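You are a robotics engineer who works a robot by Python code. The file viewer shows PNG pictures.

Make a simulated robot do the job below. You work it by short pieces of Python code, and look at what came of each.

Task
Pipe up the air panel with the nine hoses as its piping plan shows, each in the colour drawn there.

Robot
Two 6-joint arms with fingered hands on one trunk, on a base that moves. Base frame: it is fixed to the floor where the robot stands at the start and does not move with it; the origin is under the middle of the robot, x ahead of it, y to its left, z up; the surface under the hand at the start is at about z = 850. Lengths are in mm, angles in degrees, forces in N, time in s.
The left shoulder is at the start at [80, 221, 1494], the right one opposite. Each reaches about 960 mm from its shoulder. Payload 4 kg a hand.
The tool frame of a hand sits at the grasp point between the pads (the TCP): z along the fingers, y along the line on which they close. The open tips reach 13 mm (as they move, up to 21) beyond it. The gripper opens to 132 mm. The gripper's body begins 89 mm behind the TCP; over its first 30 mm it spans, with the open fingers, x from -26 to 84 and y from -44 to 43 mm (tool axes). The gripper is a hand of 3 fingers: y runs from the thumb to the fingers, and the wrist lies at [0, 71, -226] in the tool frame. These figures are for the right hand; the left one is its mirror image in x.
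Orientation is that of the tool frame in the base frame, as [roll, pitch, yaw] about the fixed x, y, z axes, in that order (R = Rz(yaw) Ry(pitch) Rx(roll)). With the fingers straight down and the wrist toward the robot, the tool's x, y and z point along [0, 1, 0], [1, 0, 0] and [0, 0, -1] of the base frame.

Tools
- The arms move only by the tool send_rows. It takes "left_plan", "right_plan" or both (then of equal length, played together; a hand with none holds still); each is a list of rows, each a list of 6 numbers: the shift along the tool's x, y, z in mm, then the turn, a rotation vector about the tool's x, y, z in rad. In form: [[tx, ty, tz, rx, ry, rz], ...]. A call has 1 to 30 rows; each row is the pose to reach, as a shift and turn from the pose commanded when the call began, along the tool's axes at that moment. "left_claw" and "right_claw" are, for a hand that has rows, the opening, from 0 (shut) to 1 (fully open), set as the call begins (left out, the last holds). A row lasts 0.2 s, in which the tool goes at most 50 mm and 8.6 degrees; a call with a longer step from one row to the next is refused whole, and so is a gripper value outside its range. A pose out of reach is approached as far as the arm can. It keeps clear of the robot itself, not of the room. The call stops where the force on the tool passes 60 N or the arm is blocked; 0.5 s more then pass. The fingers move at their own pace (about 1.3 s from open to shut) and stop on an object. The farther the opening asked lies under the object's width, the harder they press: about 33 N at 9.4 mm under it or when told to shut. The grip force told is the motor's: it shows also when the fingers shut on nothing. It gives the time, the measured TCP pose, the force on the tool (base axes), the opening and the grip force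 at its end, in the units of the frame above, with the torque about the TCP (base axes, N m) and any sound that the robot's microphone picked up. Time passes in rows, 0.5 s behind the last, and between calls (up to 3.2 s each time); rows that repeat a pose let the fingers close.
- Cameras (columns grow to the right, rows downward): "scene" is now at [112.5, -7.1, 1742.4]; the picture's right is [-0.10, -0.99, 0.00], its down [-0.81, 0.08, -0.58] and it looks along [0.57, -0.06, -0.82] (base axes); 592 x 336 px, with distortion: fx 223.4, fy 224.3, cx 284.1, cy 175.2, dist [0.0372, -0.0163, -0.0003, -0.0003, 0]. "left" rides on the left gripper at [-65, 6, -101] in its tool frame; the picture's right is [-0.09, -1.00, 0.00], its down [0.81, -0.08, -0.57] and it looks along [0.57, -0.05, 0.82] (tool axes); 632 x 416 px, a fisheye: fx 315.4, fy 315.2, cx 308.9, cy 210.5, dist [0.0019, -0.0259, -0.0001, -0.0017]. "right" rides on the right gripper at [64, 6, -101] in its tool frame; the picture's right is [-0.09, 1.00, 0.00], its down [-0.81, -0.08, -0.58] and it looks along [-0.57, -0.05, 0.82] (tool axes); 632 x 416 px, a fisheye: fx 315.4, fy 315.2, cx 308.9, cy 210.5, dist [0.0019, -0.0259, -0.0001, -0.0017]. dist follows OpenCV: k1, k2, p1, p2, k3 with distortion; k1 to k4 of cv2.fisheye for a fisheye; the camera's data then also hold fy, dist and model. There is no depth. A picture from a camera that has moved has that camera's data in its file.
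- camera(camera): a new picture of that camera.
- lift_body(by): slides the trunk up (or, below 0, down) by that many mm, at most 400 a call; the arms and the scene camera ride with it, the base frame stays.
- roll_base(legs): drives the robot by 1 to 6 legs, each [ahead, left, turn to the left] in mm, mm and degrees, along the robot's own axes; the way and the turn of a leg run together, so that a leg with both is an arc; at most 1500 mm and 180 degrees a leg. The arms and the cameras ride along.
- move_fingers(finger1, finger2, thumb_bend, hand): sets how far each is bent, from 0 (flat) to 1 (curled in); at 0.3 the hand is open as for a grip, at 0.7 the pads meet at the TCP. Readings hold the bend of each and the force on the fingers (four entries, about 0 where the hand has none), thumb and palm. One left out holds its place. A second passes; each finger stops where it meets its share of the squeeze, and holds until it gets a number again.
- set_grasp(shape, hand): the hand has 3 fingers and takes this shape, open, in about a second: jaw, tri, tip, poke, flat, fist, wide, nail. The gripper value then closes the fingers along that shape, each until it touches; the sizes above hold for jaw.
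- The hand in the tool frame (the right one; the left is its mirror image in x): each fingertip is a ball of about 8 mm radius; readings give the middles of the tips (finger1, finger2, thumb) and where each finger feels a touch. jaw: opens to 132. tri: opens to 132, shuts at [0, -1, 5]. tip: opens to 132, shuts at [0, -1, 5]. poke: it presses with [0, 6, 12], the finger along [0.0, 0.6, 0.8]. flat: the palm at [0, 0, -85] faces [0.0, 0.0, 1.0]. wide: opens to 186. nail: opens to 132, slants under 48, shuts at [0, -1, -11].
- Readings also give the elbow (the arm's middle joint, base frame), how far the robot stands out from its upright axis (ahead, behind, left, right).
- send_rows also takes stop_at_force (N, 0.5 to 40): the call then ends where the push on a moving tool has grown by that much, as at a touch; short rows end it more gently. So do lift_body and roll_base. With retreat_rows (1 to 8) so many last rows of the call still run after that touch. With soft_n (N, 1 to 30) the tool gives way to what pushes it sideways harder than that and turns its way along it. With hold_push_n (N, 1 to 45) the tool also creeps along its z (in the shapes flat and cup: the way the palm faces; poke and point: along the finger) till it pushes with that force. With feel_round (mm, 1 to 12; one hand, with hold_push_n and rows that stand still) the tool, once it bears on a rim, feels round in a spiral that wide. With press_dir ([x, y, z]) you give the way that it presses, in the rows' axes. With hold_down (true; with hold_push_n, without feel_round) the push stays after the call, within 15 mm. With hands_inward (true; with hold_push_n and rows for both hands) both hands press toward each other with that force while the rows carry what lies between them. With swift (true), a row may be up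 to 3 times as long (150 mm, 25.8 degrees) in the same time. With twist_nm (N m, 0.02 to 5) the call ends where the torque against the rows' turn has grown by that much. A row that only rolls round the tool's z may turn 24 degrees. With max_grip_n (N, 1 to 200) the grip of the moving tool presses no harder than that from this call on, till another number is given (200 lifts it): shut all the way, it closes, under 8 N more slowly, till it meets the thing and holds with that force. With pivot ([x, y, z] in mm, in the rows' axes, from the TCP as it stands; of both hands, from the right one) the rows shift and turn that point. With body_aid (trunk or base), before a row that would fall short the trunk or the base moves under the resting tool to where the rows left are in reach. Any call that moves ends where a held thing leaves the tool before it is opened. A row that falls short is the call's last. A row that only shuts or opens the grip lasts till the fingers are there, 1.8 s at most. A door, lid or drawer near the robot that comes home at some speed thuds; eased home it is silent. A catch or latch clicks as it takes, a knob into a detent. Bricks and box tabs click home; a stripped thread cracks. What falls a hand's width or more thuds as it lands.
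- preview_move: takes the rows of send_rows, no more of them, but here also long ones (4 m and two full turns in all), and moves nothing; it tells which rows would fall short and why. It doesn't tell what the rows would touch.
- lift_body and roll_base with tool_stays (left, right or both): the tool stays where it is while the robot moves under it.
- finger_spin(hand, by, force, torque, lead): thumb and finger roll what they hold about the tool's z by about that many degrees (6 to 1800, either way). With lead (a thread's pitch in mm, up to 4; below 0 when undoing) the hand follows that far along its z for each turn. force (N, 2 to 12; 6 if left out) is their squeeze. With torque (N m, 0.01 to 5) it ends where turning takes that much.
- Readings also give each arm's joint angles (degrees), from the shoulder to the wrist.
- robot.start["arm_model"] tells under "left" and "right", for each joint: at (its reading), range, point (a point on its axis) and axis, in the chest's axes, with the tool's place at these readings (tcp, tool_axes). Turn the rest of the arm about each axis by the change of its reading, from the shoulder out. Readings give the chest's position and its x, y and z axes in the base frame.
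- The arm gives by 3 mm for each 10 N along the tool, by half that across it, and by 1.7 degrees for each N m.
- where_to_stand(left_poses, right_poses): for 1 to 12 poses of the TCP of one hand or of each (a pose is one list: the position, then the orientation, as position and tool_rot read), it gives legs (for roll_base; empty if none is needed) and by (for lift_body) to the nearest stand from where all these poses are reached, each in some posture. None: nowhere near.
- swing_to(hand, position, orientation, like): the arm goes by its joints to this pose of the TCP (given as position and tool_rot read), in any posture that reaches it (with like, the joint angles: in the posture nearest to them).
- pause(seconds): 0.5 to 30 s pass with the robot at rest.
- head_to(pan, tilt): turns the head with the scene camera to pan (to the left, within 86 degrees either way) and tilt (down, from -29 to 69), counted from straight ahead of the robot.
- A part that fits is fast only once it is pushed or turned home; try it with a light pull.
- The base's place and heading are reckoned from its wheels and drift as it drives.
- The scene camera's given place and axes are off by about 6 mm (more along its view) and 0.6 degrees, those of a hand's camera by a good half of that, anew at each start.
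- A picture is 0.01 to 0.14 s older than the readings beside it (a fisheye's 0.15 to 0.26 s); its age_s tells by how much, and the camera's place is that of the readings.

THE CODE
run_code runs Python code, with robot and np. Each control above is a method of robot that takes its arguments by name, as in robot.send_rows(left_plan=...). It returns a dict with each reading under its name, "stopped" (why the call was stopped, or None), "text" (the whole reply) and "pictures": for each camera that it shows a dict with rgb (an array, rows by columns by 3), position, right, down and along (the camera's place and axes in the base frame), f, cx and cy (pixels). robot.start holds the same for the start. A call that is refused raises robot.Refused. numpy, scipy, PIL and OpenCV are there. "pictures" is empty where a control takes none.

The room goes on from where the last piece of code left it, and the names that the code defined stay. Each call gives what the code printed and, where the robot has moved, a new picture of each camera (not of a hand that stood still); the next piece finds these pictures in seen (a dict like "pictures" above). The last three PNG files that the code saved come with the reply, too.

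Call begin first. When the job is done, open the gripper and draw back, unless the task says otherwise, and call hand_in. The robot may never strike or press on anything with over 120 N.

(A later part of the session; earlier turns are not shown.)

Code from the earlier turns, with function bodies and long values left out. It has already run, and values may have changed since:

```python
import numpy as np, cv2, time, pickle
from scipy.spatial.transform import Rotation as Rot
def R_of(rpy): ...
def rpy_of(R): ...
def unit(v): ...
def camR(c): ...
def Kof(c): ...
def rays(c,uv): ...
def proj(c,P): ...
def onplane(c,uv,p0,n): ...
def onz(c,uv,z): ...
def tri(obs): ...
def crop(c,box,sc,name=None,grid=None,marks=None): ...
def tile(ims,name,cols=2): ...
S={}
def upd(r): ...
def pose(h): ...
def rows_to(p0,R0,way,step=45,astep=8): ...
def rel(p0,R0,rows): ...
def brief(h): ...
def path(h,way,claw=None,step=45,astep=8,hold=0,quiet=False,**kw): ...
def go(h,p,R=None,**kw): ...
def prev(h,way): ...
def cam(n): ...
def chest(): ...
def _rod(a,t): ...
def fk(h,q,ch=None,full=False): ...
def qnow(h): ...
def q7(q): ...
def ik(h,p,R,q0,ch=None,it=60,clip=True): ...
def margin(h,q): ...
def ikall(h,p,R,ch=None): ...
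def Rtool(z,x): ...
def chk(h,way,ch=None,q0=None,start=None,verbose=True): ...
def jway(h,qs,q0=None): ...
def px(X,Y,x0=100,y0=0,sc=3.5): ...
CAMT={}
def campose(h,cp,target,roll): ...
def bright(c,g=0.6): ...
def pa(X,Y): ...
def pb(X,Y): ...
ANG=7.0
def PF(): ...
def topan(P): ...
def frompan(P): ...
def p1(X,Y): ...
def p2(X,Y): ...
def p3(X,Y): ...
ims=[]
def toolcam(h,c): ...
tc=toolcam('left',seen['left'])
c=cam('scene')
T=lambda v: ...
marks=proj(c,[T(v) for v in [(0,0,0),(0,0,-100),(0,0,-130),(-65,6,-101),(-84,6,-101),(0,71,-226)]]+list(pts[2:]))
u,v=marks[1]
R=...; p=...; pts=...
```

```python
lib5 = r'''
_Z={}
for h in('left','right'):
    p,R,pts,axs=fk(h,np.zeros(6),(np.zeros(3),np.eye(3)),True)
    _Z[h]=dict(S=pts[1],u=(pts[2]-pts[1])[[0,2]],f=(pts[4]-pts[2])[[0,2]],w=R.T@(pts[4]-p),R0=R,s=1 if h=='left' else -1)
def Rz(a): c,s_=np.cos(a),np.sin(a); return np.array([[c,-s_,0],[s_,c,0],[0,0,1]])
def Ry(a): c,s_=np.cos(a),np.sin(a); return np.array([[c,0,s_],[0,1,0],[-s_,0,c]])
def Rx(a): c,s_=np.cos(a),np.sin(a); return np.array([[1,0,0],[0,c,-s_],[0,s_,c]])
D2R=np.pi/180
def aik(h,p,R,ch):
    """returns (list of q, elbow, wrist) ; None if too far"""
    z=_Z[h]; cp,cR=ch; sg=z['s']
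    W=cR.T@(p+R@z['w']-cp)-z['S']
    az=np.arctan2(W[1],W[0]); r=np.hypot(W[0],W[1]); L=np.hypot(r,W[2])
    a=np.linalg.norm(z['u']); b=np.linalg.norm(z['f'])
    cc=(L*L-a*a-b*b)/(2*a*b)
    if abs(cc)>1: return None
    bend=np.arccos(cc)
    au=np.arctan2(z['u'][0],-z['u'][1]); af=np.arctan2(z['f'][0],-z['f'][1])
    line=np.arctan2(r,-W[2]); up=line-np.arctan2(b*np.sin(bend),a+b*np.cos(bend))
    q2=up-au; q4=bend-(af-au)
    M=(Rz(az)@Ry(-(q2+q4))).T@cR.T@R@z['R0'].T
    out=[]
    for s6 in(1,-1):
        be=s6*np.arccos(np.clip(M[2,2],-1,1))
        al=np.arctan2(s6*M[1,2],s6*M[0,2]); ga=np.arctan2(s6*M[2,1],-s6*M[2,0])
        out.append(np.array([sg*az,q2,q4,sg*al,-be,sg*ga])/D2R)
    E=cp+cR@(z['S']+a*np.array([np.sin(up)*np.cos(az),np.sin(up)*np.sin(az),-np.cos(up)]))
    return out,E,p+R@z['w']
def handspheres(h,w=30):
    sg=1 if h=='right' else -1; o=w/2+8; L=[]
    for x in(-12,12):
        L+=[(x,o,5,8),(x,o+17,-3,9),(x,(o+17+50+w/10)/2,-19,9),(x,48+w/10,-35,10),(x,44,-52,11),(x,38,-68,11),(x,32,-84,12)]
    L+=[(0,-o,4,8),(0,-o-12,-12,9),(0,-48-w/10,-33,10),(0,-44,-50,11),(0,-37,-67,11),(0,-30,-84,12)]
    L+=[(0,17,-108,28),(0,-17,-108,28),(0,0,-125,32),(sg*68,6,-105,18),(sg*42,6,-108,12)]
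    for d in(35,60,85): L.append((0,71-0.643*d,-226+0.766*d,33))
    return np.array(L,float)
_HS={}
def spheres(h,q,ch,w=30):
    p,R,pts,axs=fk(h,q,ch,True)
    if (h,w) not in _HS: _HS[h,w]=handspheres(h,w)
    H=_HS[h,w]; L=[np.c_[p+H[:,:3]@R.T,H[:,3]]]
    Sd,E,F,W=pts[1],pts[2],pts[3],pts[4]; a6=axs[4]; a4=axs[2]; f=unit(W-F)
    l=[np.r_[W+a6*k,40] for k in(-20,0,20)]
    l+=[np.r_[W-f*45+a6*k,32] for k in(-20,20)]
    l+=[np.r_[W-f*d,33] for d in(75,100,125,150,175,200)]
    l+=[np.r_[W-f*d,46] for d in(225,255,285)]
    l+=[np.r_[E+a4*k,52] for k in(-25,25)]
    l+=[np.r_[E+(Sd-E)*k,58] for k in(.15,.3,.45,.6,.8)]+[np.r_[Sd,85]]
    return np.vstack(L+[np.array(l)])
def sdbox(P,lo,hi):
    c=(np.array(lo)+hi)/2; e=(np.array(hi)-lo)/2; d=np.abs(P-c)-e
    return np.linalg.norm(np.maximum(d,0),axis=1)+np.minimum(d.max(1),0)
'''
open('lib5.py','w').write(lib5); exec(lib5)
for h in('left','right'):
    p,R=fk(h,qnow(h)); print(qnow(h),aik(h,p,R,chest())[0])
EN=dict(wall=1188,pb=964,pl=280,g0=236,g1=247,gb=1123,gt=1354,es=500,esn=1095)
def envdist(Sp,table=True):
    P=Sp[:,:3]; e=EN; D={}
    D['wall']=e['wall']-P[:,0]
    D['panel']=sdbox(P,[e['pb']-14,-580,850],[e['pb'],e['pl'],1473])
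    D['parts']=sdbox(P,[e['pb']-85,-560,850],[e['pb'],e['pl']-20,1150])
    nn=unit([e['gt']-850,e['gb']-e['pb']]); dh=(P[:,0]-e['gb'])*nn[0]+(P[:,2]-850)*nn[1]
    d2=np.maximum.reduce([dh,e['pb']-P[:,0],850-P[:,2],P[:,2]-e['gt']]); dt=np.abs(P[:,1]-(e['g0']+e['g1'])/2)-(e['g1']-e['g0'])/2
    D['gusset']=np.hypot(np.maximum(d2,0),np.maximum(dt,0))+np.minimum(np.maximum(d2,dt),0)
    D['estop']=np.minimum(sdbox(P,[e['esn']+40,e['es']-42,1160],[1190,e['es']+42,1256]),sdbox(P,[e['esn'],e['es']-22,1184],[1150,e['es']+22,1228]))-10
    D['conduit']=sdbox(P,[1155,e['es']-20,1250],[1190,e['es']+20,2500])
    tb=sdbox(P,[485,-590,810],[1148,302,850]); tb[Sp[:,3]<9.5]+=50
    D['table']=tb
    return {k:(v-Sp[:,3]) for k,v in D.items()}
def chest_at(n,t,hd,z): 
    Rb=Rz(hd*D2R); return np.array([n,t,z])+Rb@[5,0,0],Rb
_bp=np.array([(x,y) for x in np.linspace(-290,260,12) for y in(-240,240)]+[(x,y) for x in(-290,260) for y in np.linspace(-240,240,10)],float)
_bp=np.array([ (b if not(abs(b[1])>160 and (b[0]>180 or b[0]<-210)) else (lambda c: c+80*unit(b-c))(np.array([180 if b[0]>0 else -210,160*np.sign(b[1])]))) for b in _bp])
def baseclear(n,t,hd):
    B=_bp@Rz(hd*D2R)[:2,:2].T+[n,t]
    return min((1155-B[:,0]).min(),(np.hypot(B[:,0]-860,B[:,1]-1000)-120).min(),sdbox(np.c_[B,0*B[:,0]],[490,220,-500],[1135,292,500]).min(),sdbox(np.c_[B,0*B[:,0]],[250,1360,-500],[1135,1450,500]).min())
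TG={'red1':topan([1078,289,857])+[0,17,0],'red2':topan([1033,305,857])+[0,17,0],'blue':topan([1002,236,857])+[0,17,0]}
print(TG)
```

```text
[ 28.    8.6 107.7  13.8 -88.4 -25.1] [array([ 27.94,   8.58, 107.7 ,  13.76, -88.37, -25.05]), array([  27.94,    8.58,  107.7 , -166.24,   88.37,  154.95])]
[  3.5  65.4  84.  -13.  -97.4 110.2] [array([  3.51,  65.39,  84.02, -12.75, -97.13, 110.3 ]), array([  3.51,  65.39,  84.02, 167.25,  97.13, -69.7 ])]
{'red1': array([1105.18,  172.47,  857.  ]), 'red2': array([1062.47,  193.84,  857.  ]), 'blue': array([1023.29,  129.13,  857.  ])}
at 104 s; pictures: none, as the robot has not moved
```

```python
from scipy.optimize import differential_evolution
def graspR(side,yaw,roll,tilt):
    # side=+1: fingers (tool y) toward the wall
    R0=np.array([[0,side,0],[side,0,0],[0,0,-1.]])
    return Rz(yaw*D2R)@Ry(roll*D2R)@Rx(tilt*D2R)@R0
def evalpose(h,p,R,ch,det=False):
    r=aik(h,p,R,ch)
    if r is None:
        W=p+R@_Z[h]['w']; return -200-0.1*np.linalg.norm(W-ch[0])
    best=None
    for q in r[0]:
        m=margin(h,q)
        if best is None or m>best[0]: best=(m,q)
    m,q=best
    Sp=spheres(h,q,ch); D=envdist(Sp); D['table']=D['table']+15; cl=min(v.min() for v in D.values())
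    # own trunk
    loc=(Sp[:-5,:3]-ch[0])@ch[1]
    own=(sdbox(loc,[-150,-150,-900],[130,150,200])-Sp[:-5,3]).min()
    val=min(cl,4*m,own+10)
    if det: return val,q,{k:(round(v.min()),int(v.argmin())) for k,v in D.items()},m,own
    return val
res={}
t0=time.time()
for h in('left','right'):
  for side in(1,-1):
    for k,P in TG.items():
        def f(x):
            ch=chest_at(*x[:4]); v=evalpose(h,P,graspR(side,*x[4:]),ch)
            return -min(v,baseclear(*x[:3]),45)+0.004*(x[4]**2+2*x[5]**2+2*x[6]**2)
        o=differential_evolution(f,[(300,900),(300,900),(-100,30),(1150,1586),(-35,35),(-25,25),(-30,30)],maxiter=50,popsize=10,seed=1,polish=False)
        res[h,side,k]=o.x
        print(h,side,k,round(-o.fun,1),np.round(o.x),round(baseclear(*o.x[:3])),evalpose(h,P,graspR(side,*o.x[4:]),chest_at(*o.x[:4]),True))
print(time.time()-t0)
```

```text
left 1 red1 14.4 [ 624.  640.  -61. 1562.    9.  -13.   -6.] 20 (np.float64(16.450212566592654), array([  0.21,  40.64,  17.43,  29.9 , -66.28,  53.07]), {'wall': (16, 28), 'panel': (61, 39), 'parts': (71, 21), 'gusset': (18, 27), 'estop': (56, 42), 'conduit': (97, 42), 'table': (33, 16)}, np.float64(15.42961036454846), np.float64(132.86259392003632))
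left 1 red2 14.3 [ 832.  597.  -19. 1358.    0.   -4.    5.] 15 (np.float64(14.621619243071805), array([ -57.94,   40.94,   52.65,   35.14, -103.9 ,   84.8 ]), {'wall': (15, 28), 'panel': (36, 16), 'parts': (36, 16), 'gusset': (15, 32), 'estop': (15, 44), 'conduit': (109, 45), 'table': (40, 16)}, np.float64(11.102234028337875), np.float64(10.719565102559358))
left 1 blue 7.4 [ 632.  666.  -49. 1425.   31.   13.   -1.] 31 (np.float64(12.598431815186508), array([-14.43,  50.53,  18.37,  56.71, -73.72,  74.38]), {'wall': (15, 28), 'panel': (13, 16), 'parts': (13, 16), 'gusset': (13, 33), 'estop': (20, 42), 'conduit': (94, 42), 'table': (34, 10)}, np.float64(16.367260798862276), np.float64(144.9771816533582))
left -1 red1 2.8 [ 839.  605.  -17. 1333.   -8.   17.    1.] 17 (np.float64(5.484820060154789), array([ -61.51,   44.99,   50.57,  -21.85,  -88.65, -111.2 ]), {'wall': (5, 21), 'panel': (82, 32), 'parts': (82, 32), 'gusset': (6, 34), 'estop': (20, 44), 'conduit': (115, 45), 'table': (33, 16)}, np.float64(26.34697144012472), np.float64(5.201998866810214))
left -1 red2 -8.0 [ 709.  620.  -47. 1545.  -23.   25.  -14.] 7 (np.float64(0.7338362541387937), array([ -21.81,   25.73,   46.32,   -4.68,  -52.91, -124.38]), {'wall': (19, 28), 'panel': (56, 8), 'parts': (56, 8), 'gusset': (1, 3), 'estop': (15, 42), 'conduit': (87, 42), 'table': (20, 16)}, np.float64(44.31734418203785), np.float64(42.946798603067734))
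left -1 blue -27.1 [ 712.  587.  -49. 1431.   -1.   11.    0.] -26 (np.float64(-26.132761307336608), array([-34.34,  26.83,  65.44, -29.15, -87.96, -98.41]), {'wall': (96, 16), 'panel': (-25, 30), 'parts': (-25, 30), 'gusset': (-26, 35), 'estop': (73, 42), 'conduit': (154, 45), 'table': (35, 16)}, np.float64(27.042352014780263), np.float64(29.6722015714096))
right 1 red1 7.3 [ 839.  894.    0. 1533.  -30.  -13.    3.] 15 (np.float64(12.255714566256728), array([ 69.11,  36.17,  31.85, -15.24, -91.44, -37.22]), {'wall': (12, 28), 'panel': (60, 39), 'parts': (74, 37), 'gusset': (12, 35), 'estop': (12, 42), 'conduit': (75, 42), 'table': (32, 16)}, np.float64(23.56371537380545), np.float64(214.071842221257))
right 1 red2 -8.3 [ 542.  748.   20. 1514.    0.    3.   -7.] 6 (np.float64(-7.730294368367026), array([ 57.69,  42.12,  21.04, -30.09, -96.39, -29.41]), {'wall': (-6, 28), 'panel': (24, 39), 'parts': (40, 16), 'gusset': (-8, 22), 'estop': (115, 39), 'conduit': (179, 42), 'table': (41, 10)}, np.float64(18.612743487494527), np.float64(223.44467026927617))
right 1 blue 8.0 [ 831.  894.   18. 1430.   30.   11.   -0.] 24 (np.float64(12.616834175541157), array([ 91.92,  26.19,  62.06, -50.81, -77.66, -97.6 ]), {'wall': (14, 28), 'panel': (13, 16), 'parts': (13, 16), 'gusset': (13, 33), 'estop': (14, 44), 'conduit': (100, 45), 'table': (34, 10)}, np.float64(15.080348365869426), np.float64(182.68989923305423))
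right -1 red1 -1.8 [ 512.  722.   28. 1571.  -25.   10.  -22.] 58 (np.float64(5.409470804308285), array([ 63.85,  35.98,  21.27, 153.7 ,  24.9 ,   0.05]), {'wall': (6, 21), 'panel': (40, 36), 'parts': (57, 35), 'gusset': (5, 5), 'estop': (117, 39), 'conduit': (186, 39), 'table': (36, 16)}, np.float64(10.300214952303975), np.float64(207.5709663129121))
right -1 red2 -11.5 [ 526.  728.   16. 1565.  -23.   25.  -15.] 21 (np.float64(-2.7553746481432526), array([ 50.34,  41.49,  13.56, -13.44, -37.39, 170.01]), {'wall': (29, 28), 'panel': (15, 37), 'parts': (35, 36), 'gusset': (-3, 32), 'estop': (138, 39), 'conduit': (198, 39), 'table': (19, 16)}, np.float64(1.9882782308581), np.float64(211.67867137703524))
right -1 blue -23.6 [ 858.  864.   17. 1467.  -15.    7.  -20.] -7 (np.float64(-19.17564835097278), array([106.94,  12.75,  77.75,  29.89, -67.49,  90.99]), {'wall': (96, 21), 'panel': (-18, 30), 'parts': (-18, 30), 'gusset': (-19, 28), 'estop': (42, 44), 'conduit': (116, 45), 'table': (34, 16)}, np.float64(0.058069413387499935), np.float64(110.51930527865272))
40.333006381988525
at 104 s; pictures: none, as the robot has not moved
```

```python
r=upd(robot.roll_base(legs=[[-330,0,0]])); print(r['stopped'],S['robot x, y, heading'])
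QP={'left':np.array([10,5,110,0,-85,0.]),'right':np.array([10,5,110,0,-85,0.])}
path('right',jway('right',[QP['right']]),claw=0.5)
path('left',jway('left',[QP['left']]),claw=0.5)
def base_to(n,t,hd,verbose=True):
    x,y,h0=S['robot x, y, heading']; g=frompan([n,t,0]); d=g[:2]-[x,y]
    a=h0*D2R; leg=[float(d[0]*np.cos(a)+d[1]*np.sin(a)),float(-d[0]*np.sin(a)+d[1]*np.cos(a)),0]
    legs=[leg] if np.hypot(*d)>3 else []
    dh=hd+ANG-h0
    if abs(dh)>0.7: legs.append([0,0,float(dh)])
    if legs:
        r=upd(robot.roll_base(legs=legs))
        x,y,h0=S['robot x, y, heading']
        if verbose or r['stopped']: print('base',r['stopped'],topan([x,y,0])[:2],round(h0-ANG,1))
base_to(-20,-120,0)
upd(robot.head_to(pan=0,tilt=50))
```

```text
None [-118.6, 758.6, 6.5]
right p=[ 575.   518.9 1164.6] rot=[110.   -0.1  86.7] F=[-0.4 -0.8  0. ] w=65.3 g=0.0 q=[ 10   5   0 110   0 -84   0] stop=None
left p=[ 498.4 1158.1 1167.2] rot=[109.7   0.2 107. ] F=[ 0.  -0.5 -0.7] w=65.8 g=0.0 q=[ 10   5   0 110   0 -84   0] stop=None
base None [ -15.61 -129.56] -1.0
at 119 s; pictures: scene, right, left
```

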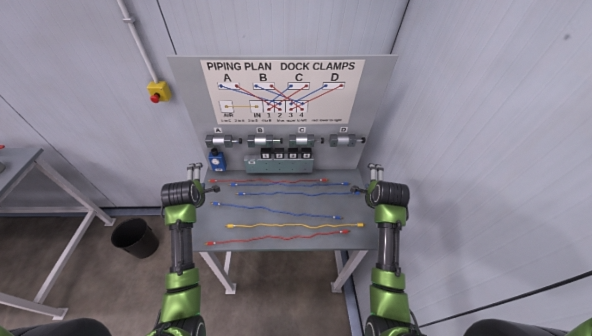

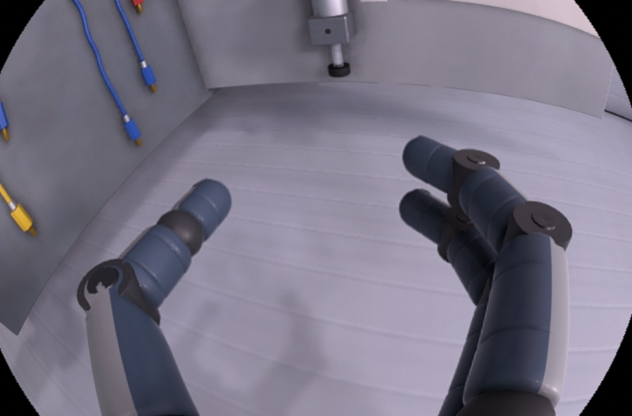

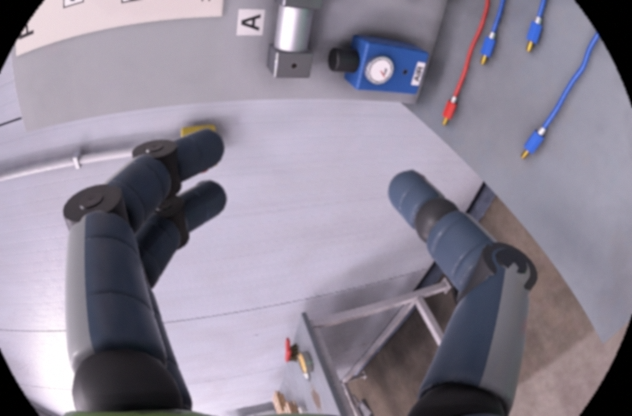

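```python
lib6 = r'''
def pan_sph(h,q,ch=None,w=30):
    Sp=spheres(h,q,chest() if ch is None else ch,w); Sp[:,:3]=topan(Sp[:,:3]); return Sp
def other(h): return 'left' if h=='right' else 'right'
def clear(h,q,w=30,ch=None):
    Sp=pan_sph(h,q,ch,w); D=envdist(Sp); D['rwall']=Sp[:,1]+660-Sp[:,3]
    o=other(h); So=pan_sph(o,qnow(o),ch,int(S[o+'_grip_width']//10*10))
    D['arm']=(np.linalg.norm(Sp[:,None,:3]-So[None,:,:3],axis=2)-Sp[:,None,3]-So[None,:,3]).min(1)
    k=min(D,key=lambda k:D[k].min()); return D[k].min(),k,int(D[k].argmin())
def qsol(h,p,R,ch=None,near=None):
    r=aik(h,np.array(p,float),R,chest() if ch is None else ch)
    if r is None: return None
    near=qnow(h) if near is None else near
    c=[q for q in r[0] if margin(h,q)>1]
    if not c: return None
    return min(c,key=lambda q:np.abs(q-near).sum())
def jcheck(h,qs,w=30):
    q=qnow(h); worst=(1e9,)
    for qn in qs:
        n=int(np.abs(qn-q).max()/3)+2
        for i in range(1,n+1):
            c=clear(h,q+(qn-q)*i/n,w)
            if c[0]<worst[0]: worst=c
        q=qn
    return worst
def jmove(h,qs,minc=15,w=None,claw=None,**kw):
    if w is None: w=int(max(S[h+'_grip_width'],0 if claw is None else claw*132)//10*10)
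    c=jcheck(h,qs,w)
    if c[0]<minc: raise RuntimeError(f'clearance {c}')
    return path(h,jway(h,qs),claw=claw,**kw)
def snap(h):
    c=cam(h); c['tp'],c['tR']=pose(h); c['q']=qnow(h); c['ch']=chest(); c['h']=h; return c
'''
open('lib6.py','w').write(lib6); exec(lib6)
base_to(170,-130,0)
r=upd(robot.lift_body(by=-130))
for h,t in(('left',20),('right',-280)):
  for roll in range(-180,180,30):
    p,R=campose(h,frompan([600,t,1150]),frompan([900,t,1020]),roll)
    q=qsol(h,p,R)
    if q is not None: print(h,roll,topan(p),np.round(q),clear(h,q,130))
```

```text
base None [ 173.06 -126.63] -0.2
left -180 [ 707.73   21.07 1097.28] [ -23.    9.  125.  -54. -108.  -90.] (np.float64(155.0247909278047), 'parts', 14)
left -150 [ 708.24   23.7  1098.46] [ -31.    5.  120.  -73.  -93. -102.] (np.float64(140.32909886080233), 'parts', 14)
left -120 [ 709.2    25.33 1100.68] [ -36.   -1.  115.  -88.  -77. -110.] (np.float64(129.72393054831838), 'parts', 14)
left -90 [ 710.36   25.54 1103.35] [ -36.   -8.  112. -104.  -58. -114.] (np.float64(126.67021104470999), 'parts', 14)
left -60 [ 711.4    24.26 1105.75] [-30. -15. 111.  53.  36.  70.] (np.float64(129.58438322633808), 'parts', 14)
left -30 [ 712.05   21.84 1107.25] [-17. -20. 112. -16.  20. 119.] (np.float64(139.77790262719884), 'parts', 14)
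left 0 [ 712.13   18.93 1107.44] [ -1. -21. 115.  94. -39. -12.] (np.float64(153.0555247414643), 'parts', 7)
left 30 [ 711.62   16.3  1106.27] [ 10. -17. 120.  68. -66.  -9.] (np.float64(138.89629813995396), 'parts', 7)
left 60 [ 710.66   14.67 1104.05] [ 12. -10. 125.  48. -88. -16.] (np.float64(129.17079206480307), 'parts', 7)
left 90 [ 709.51   14.46 1101.38] [   8.   -2.  128.   27. -106.  -28.] (np.float64(126.60218628646297), 'parts', 7)
right -180 [ 709.22 -279.47 1098.14] [ -22.    9.  125.  -53. -107.  -91.] (np.float64(153.19996094751355), 'parts', 14)
right -90 [ 711.09 -275.85 1102.44] [   9.   -2.  128.   27. -106.  -29.] (np.float64(125.37592298335093), 'parts', 0)
right -60 [ 711.88 -276.67 1104.28] [ 14. -10. 125.  49. -89. -17.] (np.float64(128.15465958992795), 'parts', 0)
right -30 [ 712.41 -278.38 1105.5 ] [ 12. -17. 120.  68. -67. -10.] (np.float64(138.26498946685433), 'parts', 0)
right 0 [ 712.53 -280.53 1105.77] [  1. -21. 115.  94. -41. -12.] (np.float64(152.80053878212334), 'parts', 0)
right 30 [ 712.2  -282.54 1105.01] [-16. -21. 112. -19.  20. 123.] (np.float64(139.3689347436017), 'parts', 14)
right 60 [ 711.52 -283.86 1103.44] [-29. -16. 111.  52.  35.  71.] (np.float64(129.00912570316555), 'parts', 14)
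right 90 [ 710.66 -284.15 1101.47] [ -35.   -8.  112. -104.  -57. -114.] (np.float64(125.79086714015116), 'parts', 14)
right 120 [ 709.87 -283.33 1099.63] [ -35.   -1.  116.  -88.  -76. -110.] (np.float64(128.67725357891388), 'parts', 14)
right 150 [ 709.34 -281.62 1098.41] [ -30.    5.  120.  -72.  -93. -103.] (np.float64(138.90505523282525), 'parts', 14)
at 124 s; pictures: scene, right, left
```

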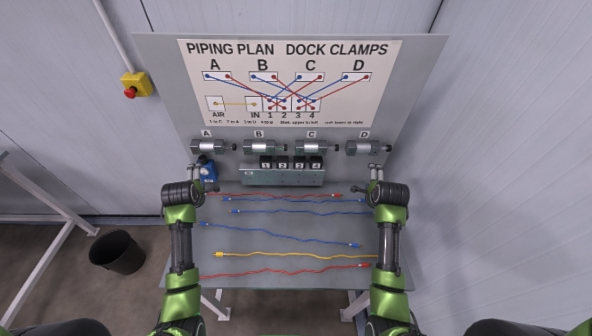

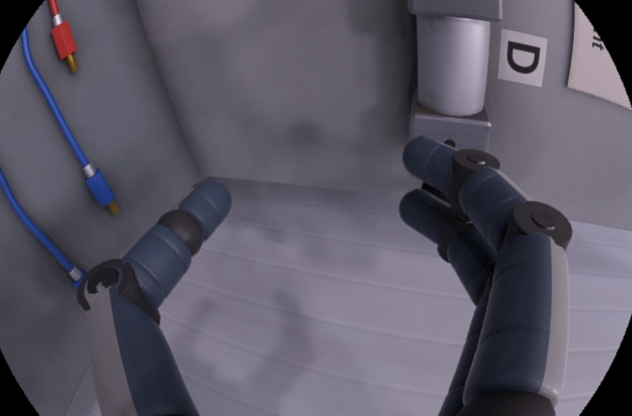

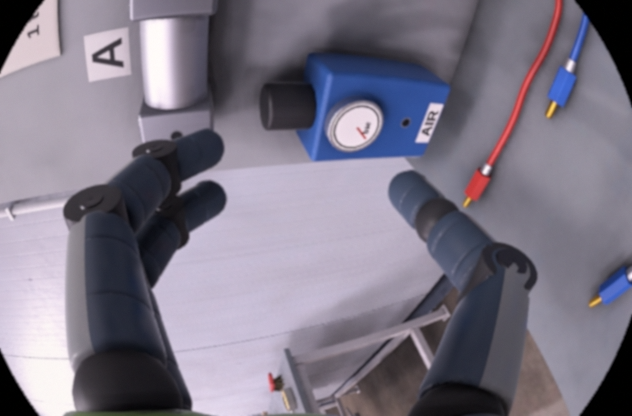

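```python
V=[]
def look(h,cp,tg,roll,claw=1.0,minc=25):
    p,R=campose(h,frompan(cp),frompan(tg),roll); q=qsol(h,p,R)
    if q is None: print('no ik',h,cp,roll); return None
    jmove(h,[q],claw=claw,minc=minc,hold=3,quiet=True)
    if np.linalg.norm(pose(h)[0]-p)>12: print('short',brief(h))
    c=snap(h); V.append(c); return c
c1=look('left',[590,60,1130],[900,60,1010],15)
c2=look('right',[590,-310,1130],[900,-310,1010],-15)
crop(c1,(0,0,632,416),2.2,'a.png',grid=50);crop(c2,(0,0,632,416),2.2,'b.png',grid=50)
```

```text
Traceback (most recent call last):
  File "code32", line 9, in <module>
    c1=look('left',[590,60,1130],[900,60,1010],15)
  File "code32", line 6, in look
    jmove(h,[q],claw=claw,minc=minc,hold=3,quiet=True)
    ~~~~~^^^^^^^^^^^^^^^^^^^^^^^^^^^^^^^^^^^^^^^^^^^^^
RuntimeError: clearance (np.float64(22.905991986742947), 'parts', 0)
at 124 s; pictures: none, as the robot has not moved
```

```python
for h in('left','right'):
    jmove(h,[np.array([5,-20,120,0,-70,0.])],claw=None)
c1=look('left',[590,60,1130],[900,60,1010],15)
c2=look('right',[590,-310,1130],[900,-310,1010],-15)
crop(c1,(0,0,632,416),2.2,'a.png',grid=50);crop(c2,(0,0,632,416),2.2,'b.png',grid=50)
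```

```text
left p=[667.7 216.5 951.5] rot=[109.5   0.2 102. ] F=[-0.3 -1.2  0.2] w=65.7 g=0.0 q=[  5 -20   0 119   0 -69   0] stop=None
right p=[ 729.8 -295.8  955.4] rot=[109.9  -0.2  92. ] F=[-0.9  0.1 -0.3] w=65.3 g=0.1 q=[  5 -20   0 120   0 -70   0] stop=None
at 135 s; pictures: scene, right, left, a.png, b.png
```

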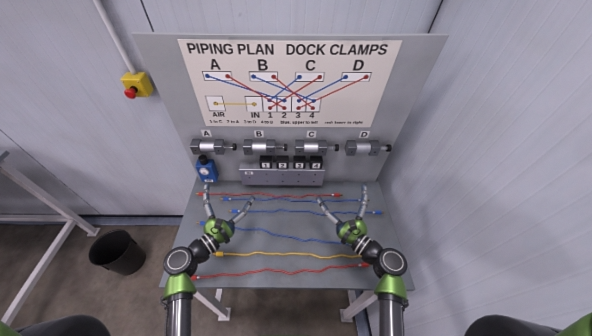

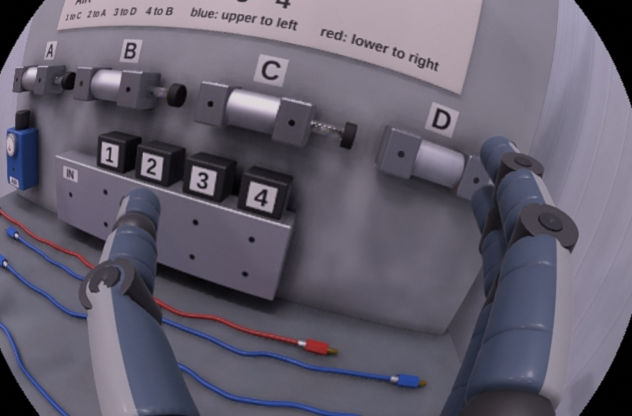

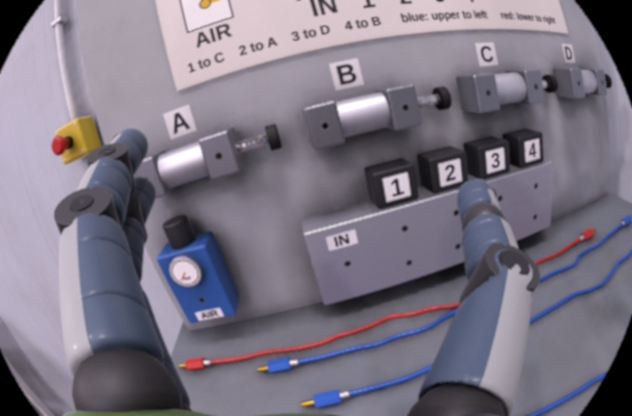

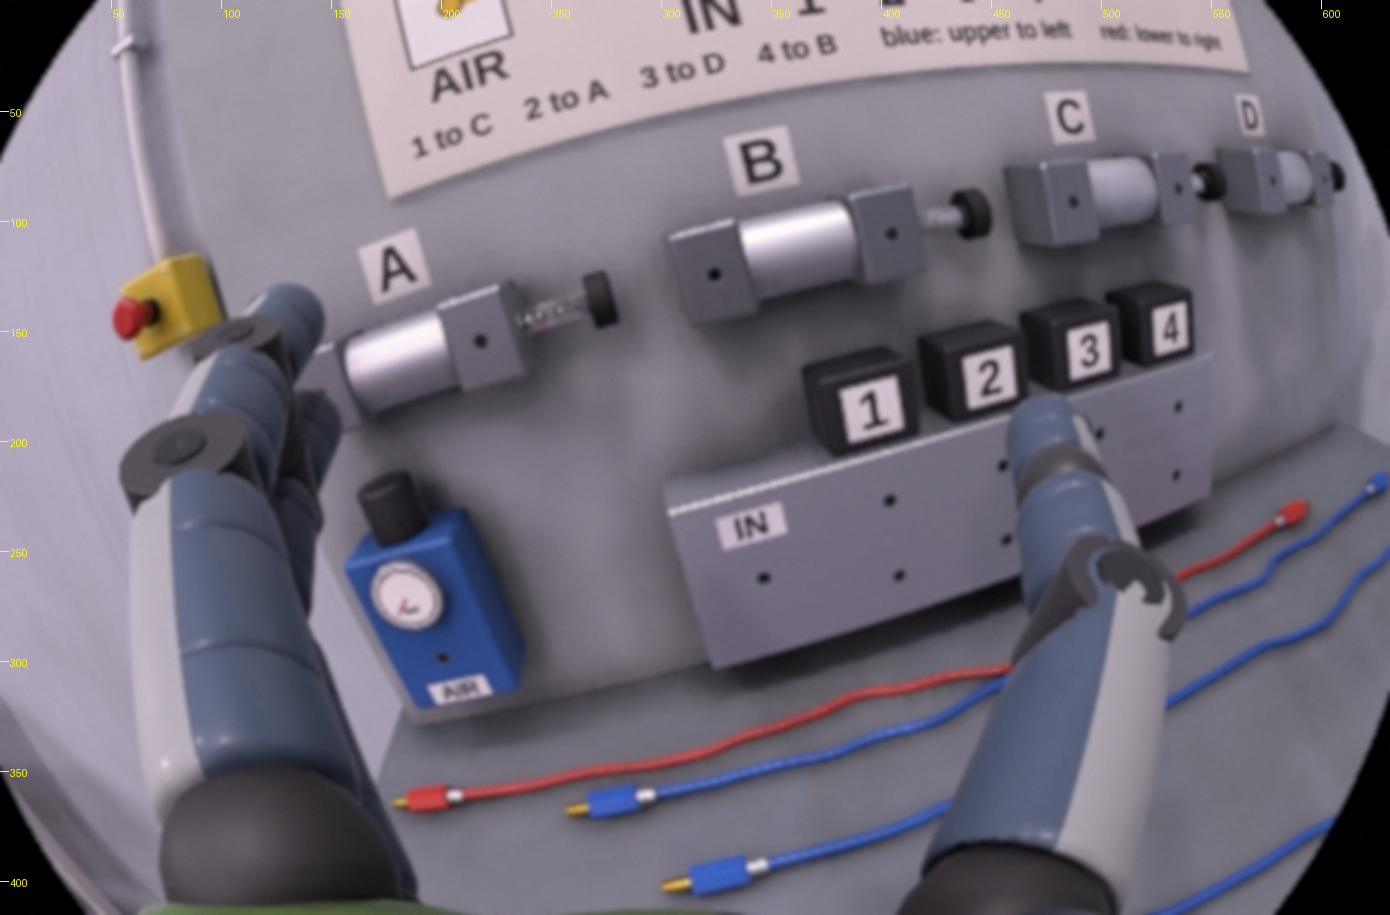

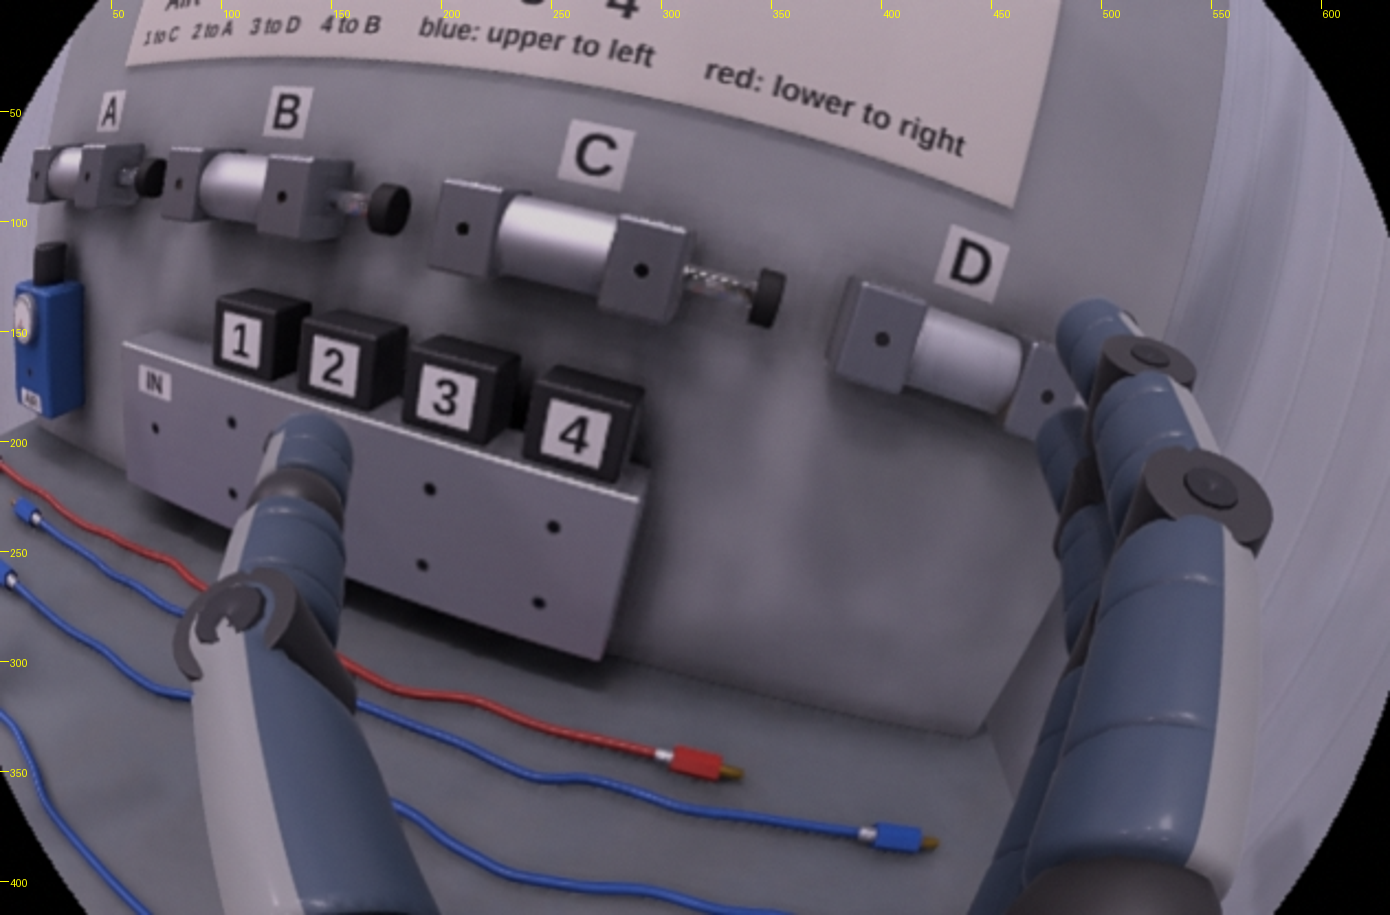

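```python
def q_(X,Y): return px(X,Y,0,0,2.2)
both={'AR':((480,341),(87,177)),'BL':((714,274),(179,184)),'BR':((891,233),(281,196)),'CL':((1073,201),(462,229)),'CR':((1178,189),(641,270)),'DL':((1273,181),(882,339)),
'DR':((1324,178),(1047,397)),'IN':((764,578),(155,428)),'1U':((889,500),(232,422)),'1L':((899,576),(233,493)),'3U':((1100,433),(430,489)),'4U':((1178,406),(553,526)),'4L':((1176,475),(538,603)),'AIR':((443,657),(30,372))}
H={}
for k,(a,b) in both.items():
    P,e=tri([(c1,q_(*a)),(c2,q_(*b))]); H[k]=P; print(k,topan(P),e)
H['AL']=H['AR']+H['BL']-H['BR']; H['2U']=(H['1U']+H['3U'])/2; H['2L']=H['1L']+H['2U']-H['1U']; H['3L']=H['1L']+H['3U']-H['1U']
```

```text
AR [ 907.27  132.32 1092.91] [1.41, 0.95]
BL [ 906.77   20.51 1093.17] [1.59, 1.22]
BR [ 905.85  -67.2  1093.62] [1.55, 1.39]
CL [ 906.56 -179.36 1093.29] [1.74, 1.95]
CR [ 907.61 -268.4  1092.9 ] [1.35, 1.76]
DL [ 908.61 -383.47 1093.05] [1.28, 1.92]
DR [ 911.35 -475.89 1093.13] [1.58, 2.46]
IN [906.52  30.97 932.74] [1.35, 1.09]
1U [906.84 -43.82 956.77] [1.67, 1.48]
1L [906.61 -44.12 908.4 ] [1.26, 1.13]
3U [ 905.26 -184.73  957.12] [1.95, 2.16]
4U [ 905.7  -254.56  956.97] [1.83, 2.25]
4L [ 904.98 -254.59  908.45] [1.84, 2.23]
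AIR [909.91 217.3  931.91] [0.88, 0.62]
at 135 s; pictures: none, as the robot has not moved
```

```python
EN['pb']=964
def views(h):
    sg=1 if h=='left' else -1; tc=-130
    L=[([600,tc+sg*60,1120],[906,tc+sg*0,1010],sg*10),([660,tc+sg*120,1060],[906,tc+sg*60,1000],sg*40),([640,tc+sg*200,1130],[906,tc+sg*120,1000],sg*65),
       ([650,tc+sg*60,1200],[906,tc+sg*100,1000],sg*20),([690,tc+sg*230,1080],[906,tc+sg*250,1010],sg*10),([640,tc+sg*40,1170],[906,tc+sg*40,1020],-sg*70),
       ([640,tc+sg*100,1130],[906,tc+sg*100,1000],-sg*120),([680,tc+sg*130,1130],[906,tc+sg*100,980],-sg*170),([690,tc+sg*60,1130],[906,tc+sg*40,1010],-sg*150)]
    for cp,tg,roll in L:
        try: look(h,cp,tg,roll,minc=20)
        except RuntimeError as e: print(h,cp,roll,e)
QB=np.array([-0,-10,125,0,-85,0.])
jmove('right',[np.array([22,-10,125,20,-85,-10.])])
views('left')
jmove('left',[np.array([22,-10,125,20,-85,-10.])])
print(len(V))
tile([v['rgb'][::2,::2] for v in V],'a.png',4)
```

```text
right p=[ 775.7 -352.7 1045.2] rot=[106.2 -12.9  92.8] F=[-0.6  0.2 -0.1] w=132.1 g=0.1 q=[ 22 -10   0 124  20 -84 -10] stop=None
left [640, -90, 1170] -70 clearance (np.float64(-5.252104026515326), 'parts', 14)
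left [640, -30, 1130] -120 clearance (np.float64(-30.02304874640072), 'parts', 14)
left p=[ 694.   278.9 1053. ] rot=[106.3  12.3 101.9] F=[-0.2 -0.2 -0.1] w=131.0 g=0.1 q=[ 21 -10   0 126  19 -85  -9] stop=None
9
at 165 s; pictures: scene, right, left, a.png
```

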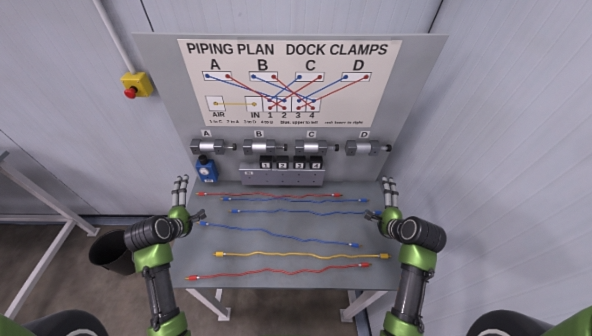

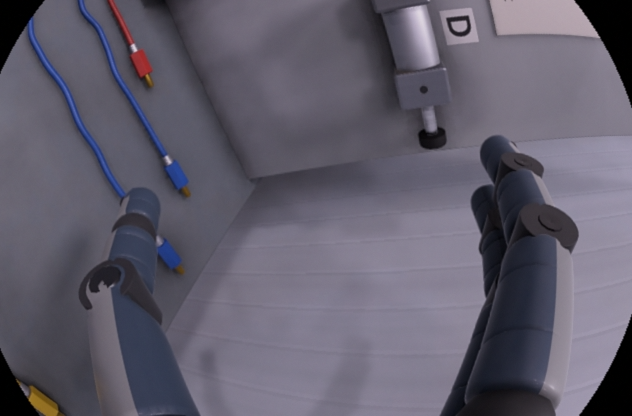

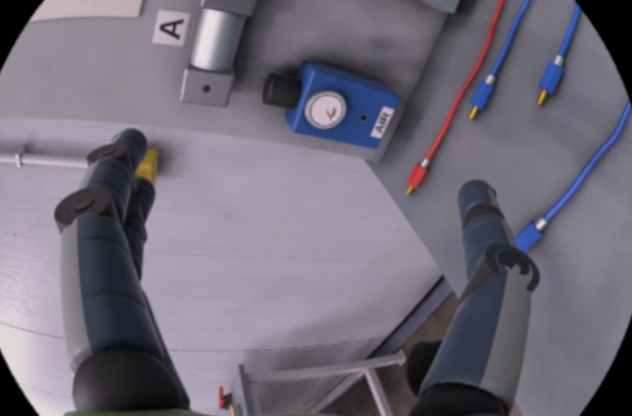

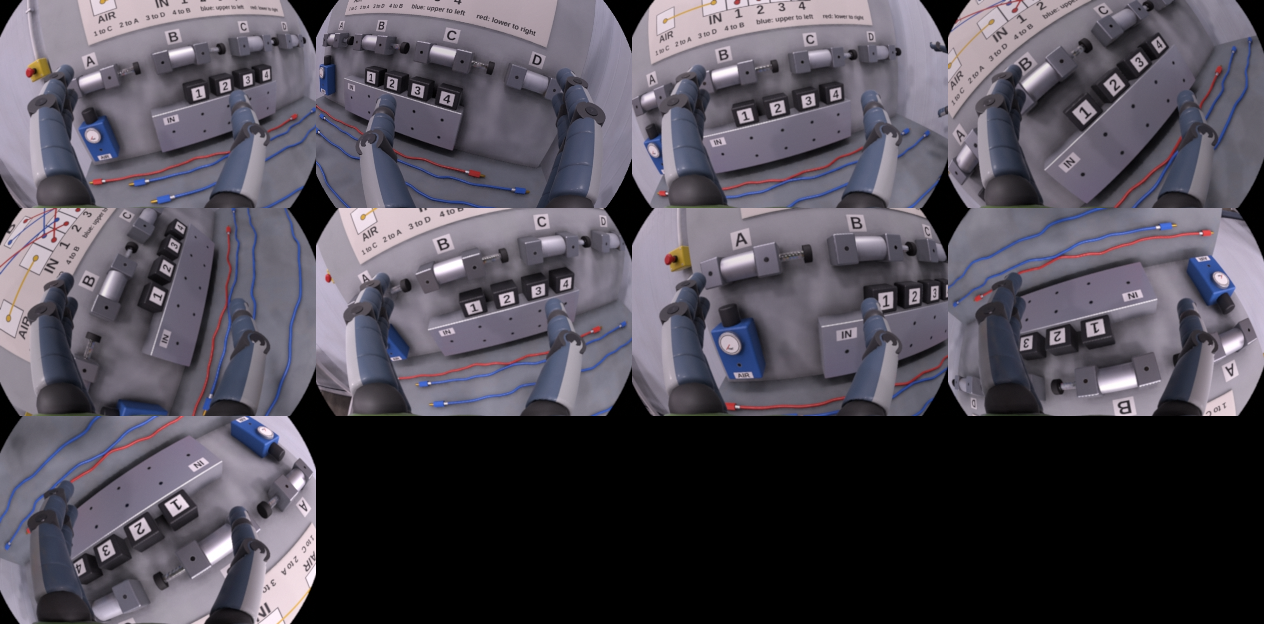

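```python
views('right')
def Rins(h,yaw=0,pitch=0,roll=0):
    sg=1 if h=='left' else -1
    R0=np.array([[sg,0,0],[0,-sg,0],[0,0,-1.]])
    return PF()@Rz(yaw*D2R)@Ry(-pitch*D2R)@Rx(roll*D2R)@R0
def insviews(h):
    sg=1 if h=='left' else -1; tc=-130
    for P,y,pt in(([760,tc+sg*60,1080],0,30),([780,tc+sg*130,1010],0,10),([800,tc+sg*30,1000],sg*-15,0),([790,tc+sg*200,1140],0,5)):
        q=qsol(h,frompan(P),Rins(h,y,pt)); 
        if q is None: print('no ik',P); continue
        try: jmove(h,[q],hold=3,minc=20); V.append(snap(h))
        except RuntimeError as e: print(P,e)
insviews('right')
jmove('right',[np.array([22,-10,125,20,-85,-10.])])
print(len(V))
tile([v['rgb'][::2,::2] for v in V[9:]],'a.png',4)
```

```text
right [640, -170, 1170] 70 clearance (np.float64(-6.8497008733274924), 'parts', 14)
right [640, -230, 1130] 120 clearance (np.float64(-32.33046370185457), 'parts', 14)
right p=[ 782.3  -96.4 1076.5] rot=[-179.8   30.3 -173. ] F=[-0.3  0.1 -0.3] w=132.1 g=0.0 q=[ -29   20    0  106  -54 -112  -77] stop=None
right p=[ 811.8 -160.6 1008.2] rot=[-179.6   10.2 -172.7] F=[ 0.3  0.2 -0.5] w=132.1 g=0.1 q=[ -18   25    0   90  -45 -112  -88] stop=None
right p=[821.9 -61.  998. ] rot=[-179.5    0.2 -158.1] F=[ 0.2  0.2 -0.3] w=132.1 g=0.0 q=[ -25   37    0   69  -42 -109  -93] stop=None
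no ik [790, -330, 1140]
right p=[ 772.3 -353.1 1046.6] rot=[106.3 -12.9  92.5] F=[-0.6 -0.1  0.2] w=132.1 g=0.2 q=[ 23 -10   0 125  20 -84 -10] stop=None
19
at 197 s; pictures: scene, right, a.png
```

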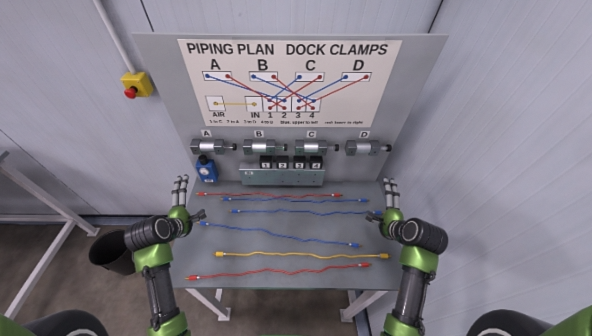

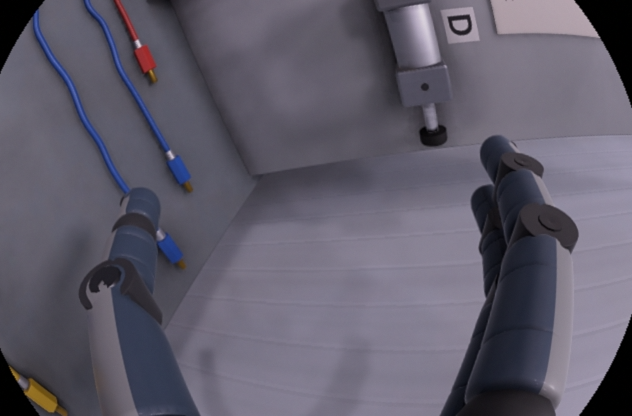

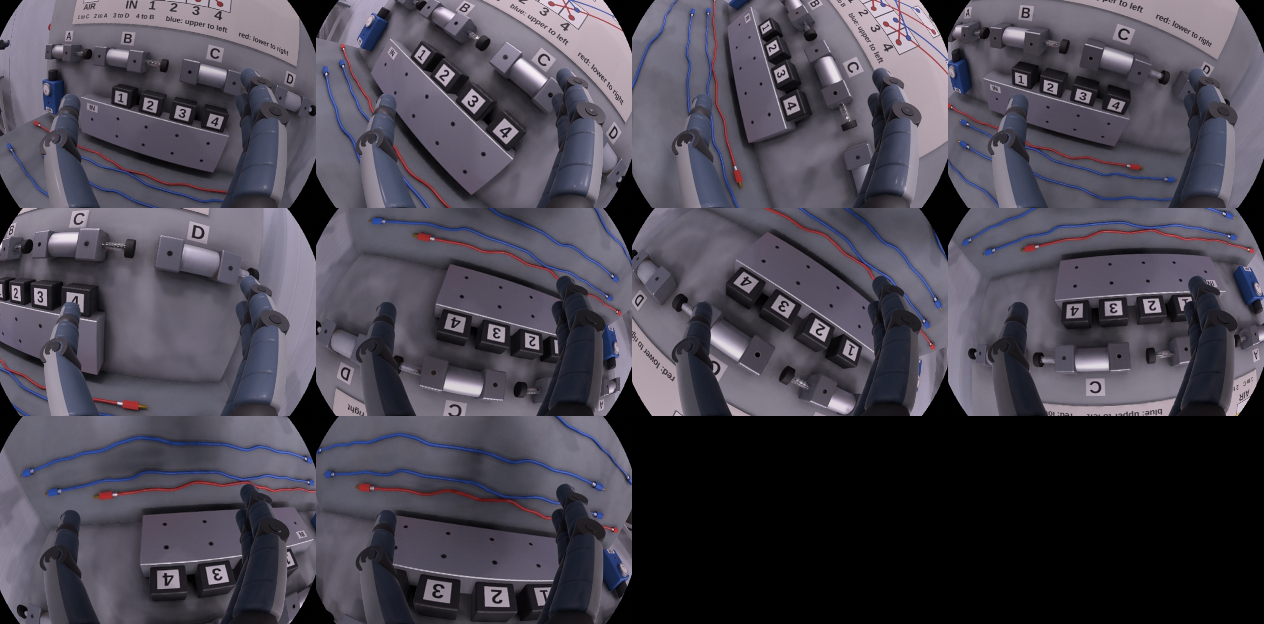

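```python
insviews('left')
jmove('left',[np.array([22,-10,125,20,-85,-10.])])
lib7 = r'''
from scipy import ndimage as ndi
def findhole(c,P,search=7,rad=3.2,dbg=False):
    uv=proj(c,P)[0]
    if not(8<uv[0]<624 and 8<uv[1]<408): return None
    if np.hypot(uv[0]-309,uv[1]-210)>320: return None
    F=PF(); a=np.linspace(0,2*np.pi,16,endpoint=False)
    ring=proj(c,P+rad*(np.outer(np.cos(a),F[:,1])+np.outer(np.sin(a),F[:,2])))-uv
    A=np.linalg.lstsq(np.c_[np.cos(a),np.sin(a)],ring,rcond=None)[0].T   # unit disc -> px
    sv=np.linalg.svd(A)[1]
    if sv[1]<1.2: return None
    g=c['rgb'].astype(np.float32).mean(2)
    m=int(search+2.6*sv[0]+3); x0,y0=int(round(uv[0]))-m,int(round(uv[1]))-m
    if x0<0 or y0<0 or x0+2*m+1>632 or y0+2*m+1>416:
        gp=np.pad(g,m+5,mode='edge'); W=gp[y0+m+5:y0+3*m+6,x0+m+5:x0+3*m+6]
    else: W=g[y0:y0+2*m+1,x0:x0+2*m+1]
    k=int(2.3*sv[0])+2; yy,xx=np.mgrid[-k:k+1,-k:k+1]; Ai=np.linalg.inv(A)
    rr=np.hypot(Ai[0,0]*xx+Ai[0,1]*yy,Ai[1,0]*xx+Ai[1,1]*yy)
    T=np.clip((rr-1)*sv.mean()/1.8+.5,0,1).astype(np.float32)
    res=cv2.matchTemplate(np.ascontiguousarray(W),T,cv2.TM_CCOEFF_NORMED)
    j,i=np.unravel_index(res.argmax(),res.shape); sc=res[j,i]
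    if sc<0.8 or j in(0,res.shape[0]-1) or i in(0,res.shape[1]-1): return None
    di=(res[j,i-1]-res[j,i+1])/(2*(res[j,i-1]-2*sc+res[j,i+1])); dj=(res[j-1,i]-res[j+1,i])/(2*(res[j-1,i]-2*sc+res[j+1,i]))
    return np.array([x0+i+k+di,y0+j+k+dj]),float(sc)
def withcal(c,cal):
    d=dict(c); d['position']=c['tp']+c['tR']@cal[0]; Rc=c['tR']@cal[1]
    d['right'],d['down'],d['along']=Rc[:,0],Rc[:,1],Rc[:,2]; return d
'''
open('lib7.py','w').write(lib7); exec(lib7)
OBS=[]
for i,c in enumerate(V):
    n=0
    for k,P in H.items():
        f=findhole(c,P)
        if f is not None: OBS.append((i,k,f[0])); n+=1
    # how does the told camera relate to the told TCP?
    print(i,c['h'],n,c['tR'].T@(c['position']-c['tp']),np.degrees(Rot.from_matrix(CAMT[c['h']][1].T@c['tR'].T@camR(c)).as_rotvec()))
```

```text
left p=[ 766.6   24.7 1080.5] rot=[179.8 -30.2   7.3] F=[ 0.8  0.3 -0.1] w=131.0 g=0.1 q=[ -30   20    0  106  -54 -112  -77] stop=None
left p=[ 779.    97.5 1008. ] rot=[-179.7  -10.3    6.9] F=[ 0.  -0.1 -1.2] w=131.0 g=0.1 q=[ -18   26    0   89  -45 -112  -87] stop=None
left p=[ 810.    -0.1 1000.6] rot=[-179.7   -0.4   -7.9] F=[ 0.5 -0.3  0.4] w=131.0 g=0.2 q=[ -26   37    0   69  -42 -109  -92] stop=None
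no ik [790, 70, 1140]
left p=[ 696.1  282.3 1047.2] rot=[106.3  12.4 101.6] F=[-0.1  0.1  0.7] w=131.0 g=0.0 q=[ 22 -10   0 124  20 -84 -10] stop=None
0 left 11 [ -66.51    5.67 -101.37] [0.19 0.1  0.08]
1 right 12 [  63.33    5.8  -101.65] [-0.07 -0.03  0.02]
2 left 14 [ -65.75    5.61 -100.33] [ 0.   -0.05  0.08]
3 left 12 [-64.74   6.12 -99.81] [ 0.01  0.01 -0.17]
4 left 12 [ -65.84    5.78 -100.52] [ 0.12  0.01 -0.19]
5 left 12 [-65.19   6.86 -99.87] [ 0.1  -0.04 -0.03]
6 left 10 [-64.62   5.62 -99.37] [ 0.12 -0.03 -0.12]
7 left 10 [ -64.2     5.94 -101.9 ] [ 0.06  0.01 -0.07]
8 left 10 [ -65.73    6.47 -101.62] [ 0.24  0.07 -0.07]
9 right 14 [  65.03    5.88 -101.3 ] [ 0.08 -0.02 -0.05]
10 right 12 [  65.33    4.43 -100.05] [-0.08  0.06  0.  ]
11 right 12 [  63.57    5.34 -100.13] [ 0.    0.06 -0.  ]
12 right 11 [  64.84    5.18 -101.32] [ 0.07  0.   -0.01]
13 right 7 [  63.59    6.03 -100.63] [ 0.01  0.03 -0.01]
14 right 9 [  64.67    5.82 -101.29] [ 0.08  0.11 -0.11]
15 right 11 [  65.34    5.79 -100.56] [-0.02  0.21 -0.08]
16 right 13 [  64.52    6.33 -101.66] [0.12 0.14 0.01]
17 right 6 [  63.34    6.76 -101.47] [-0.18  0.12  0.11]
18 right 7 [ 64.99   5.78 -99.78] [ 0.04  0.23 -0.  ]
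19 left 12 [ -63.29    4.61 -100.57] [ 0.04  0.11 -0.05]
20 left 8 [ -63.25    4.89 -100.15] [ 0.08 -0.   -0.06]
21 left 8 [ -64.89    6.25 -101.19] [ 0.12  0.03 -0.07]
at 210 s; pictures: scene, left
```

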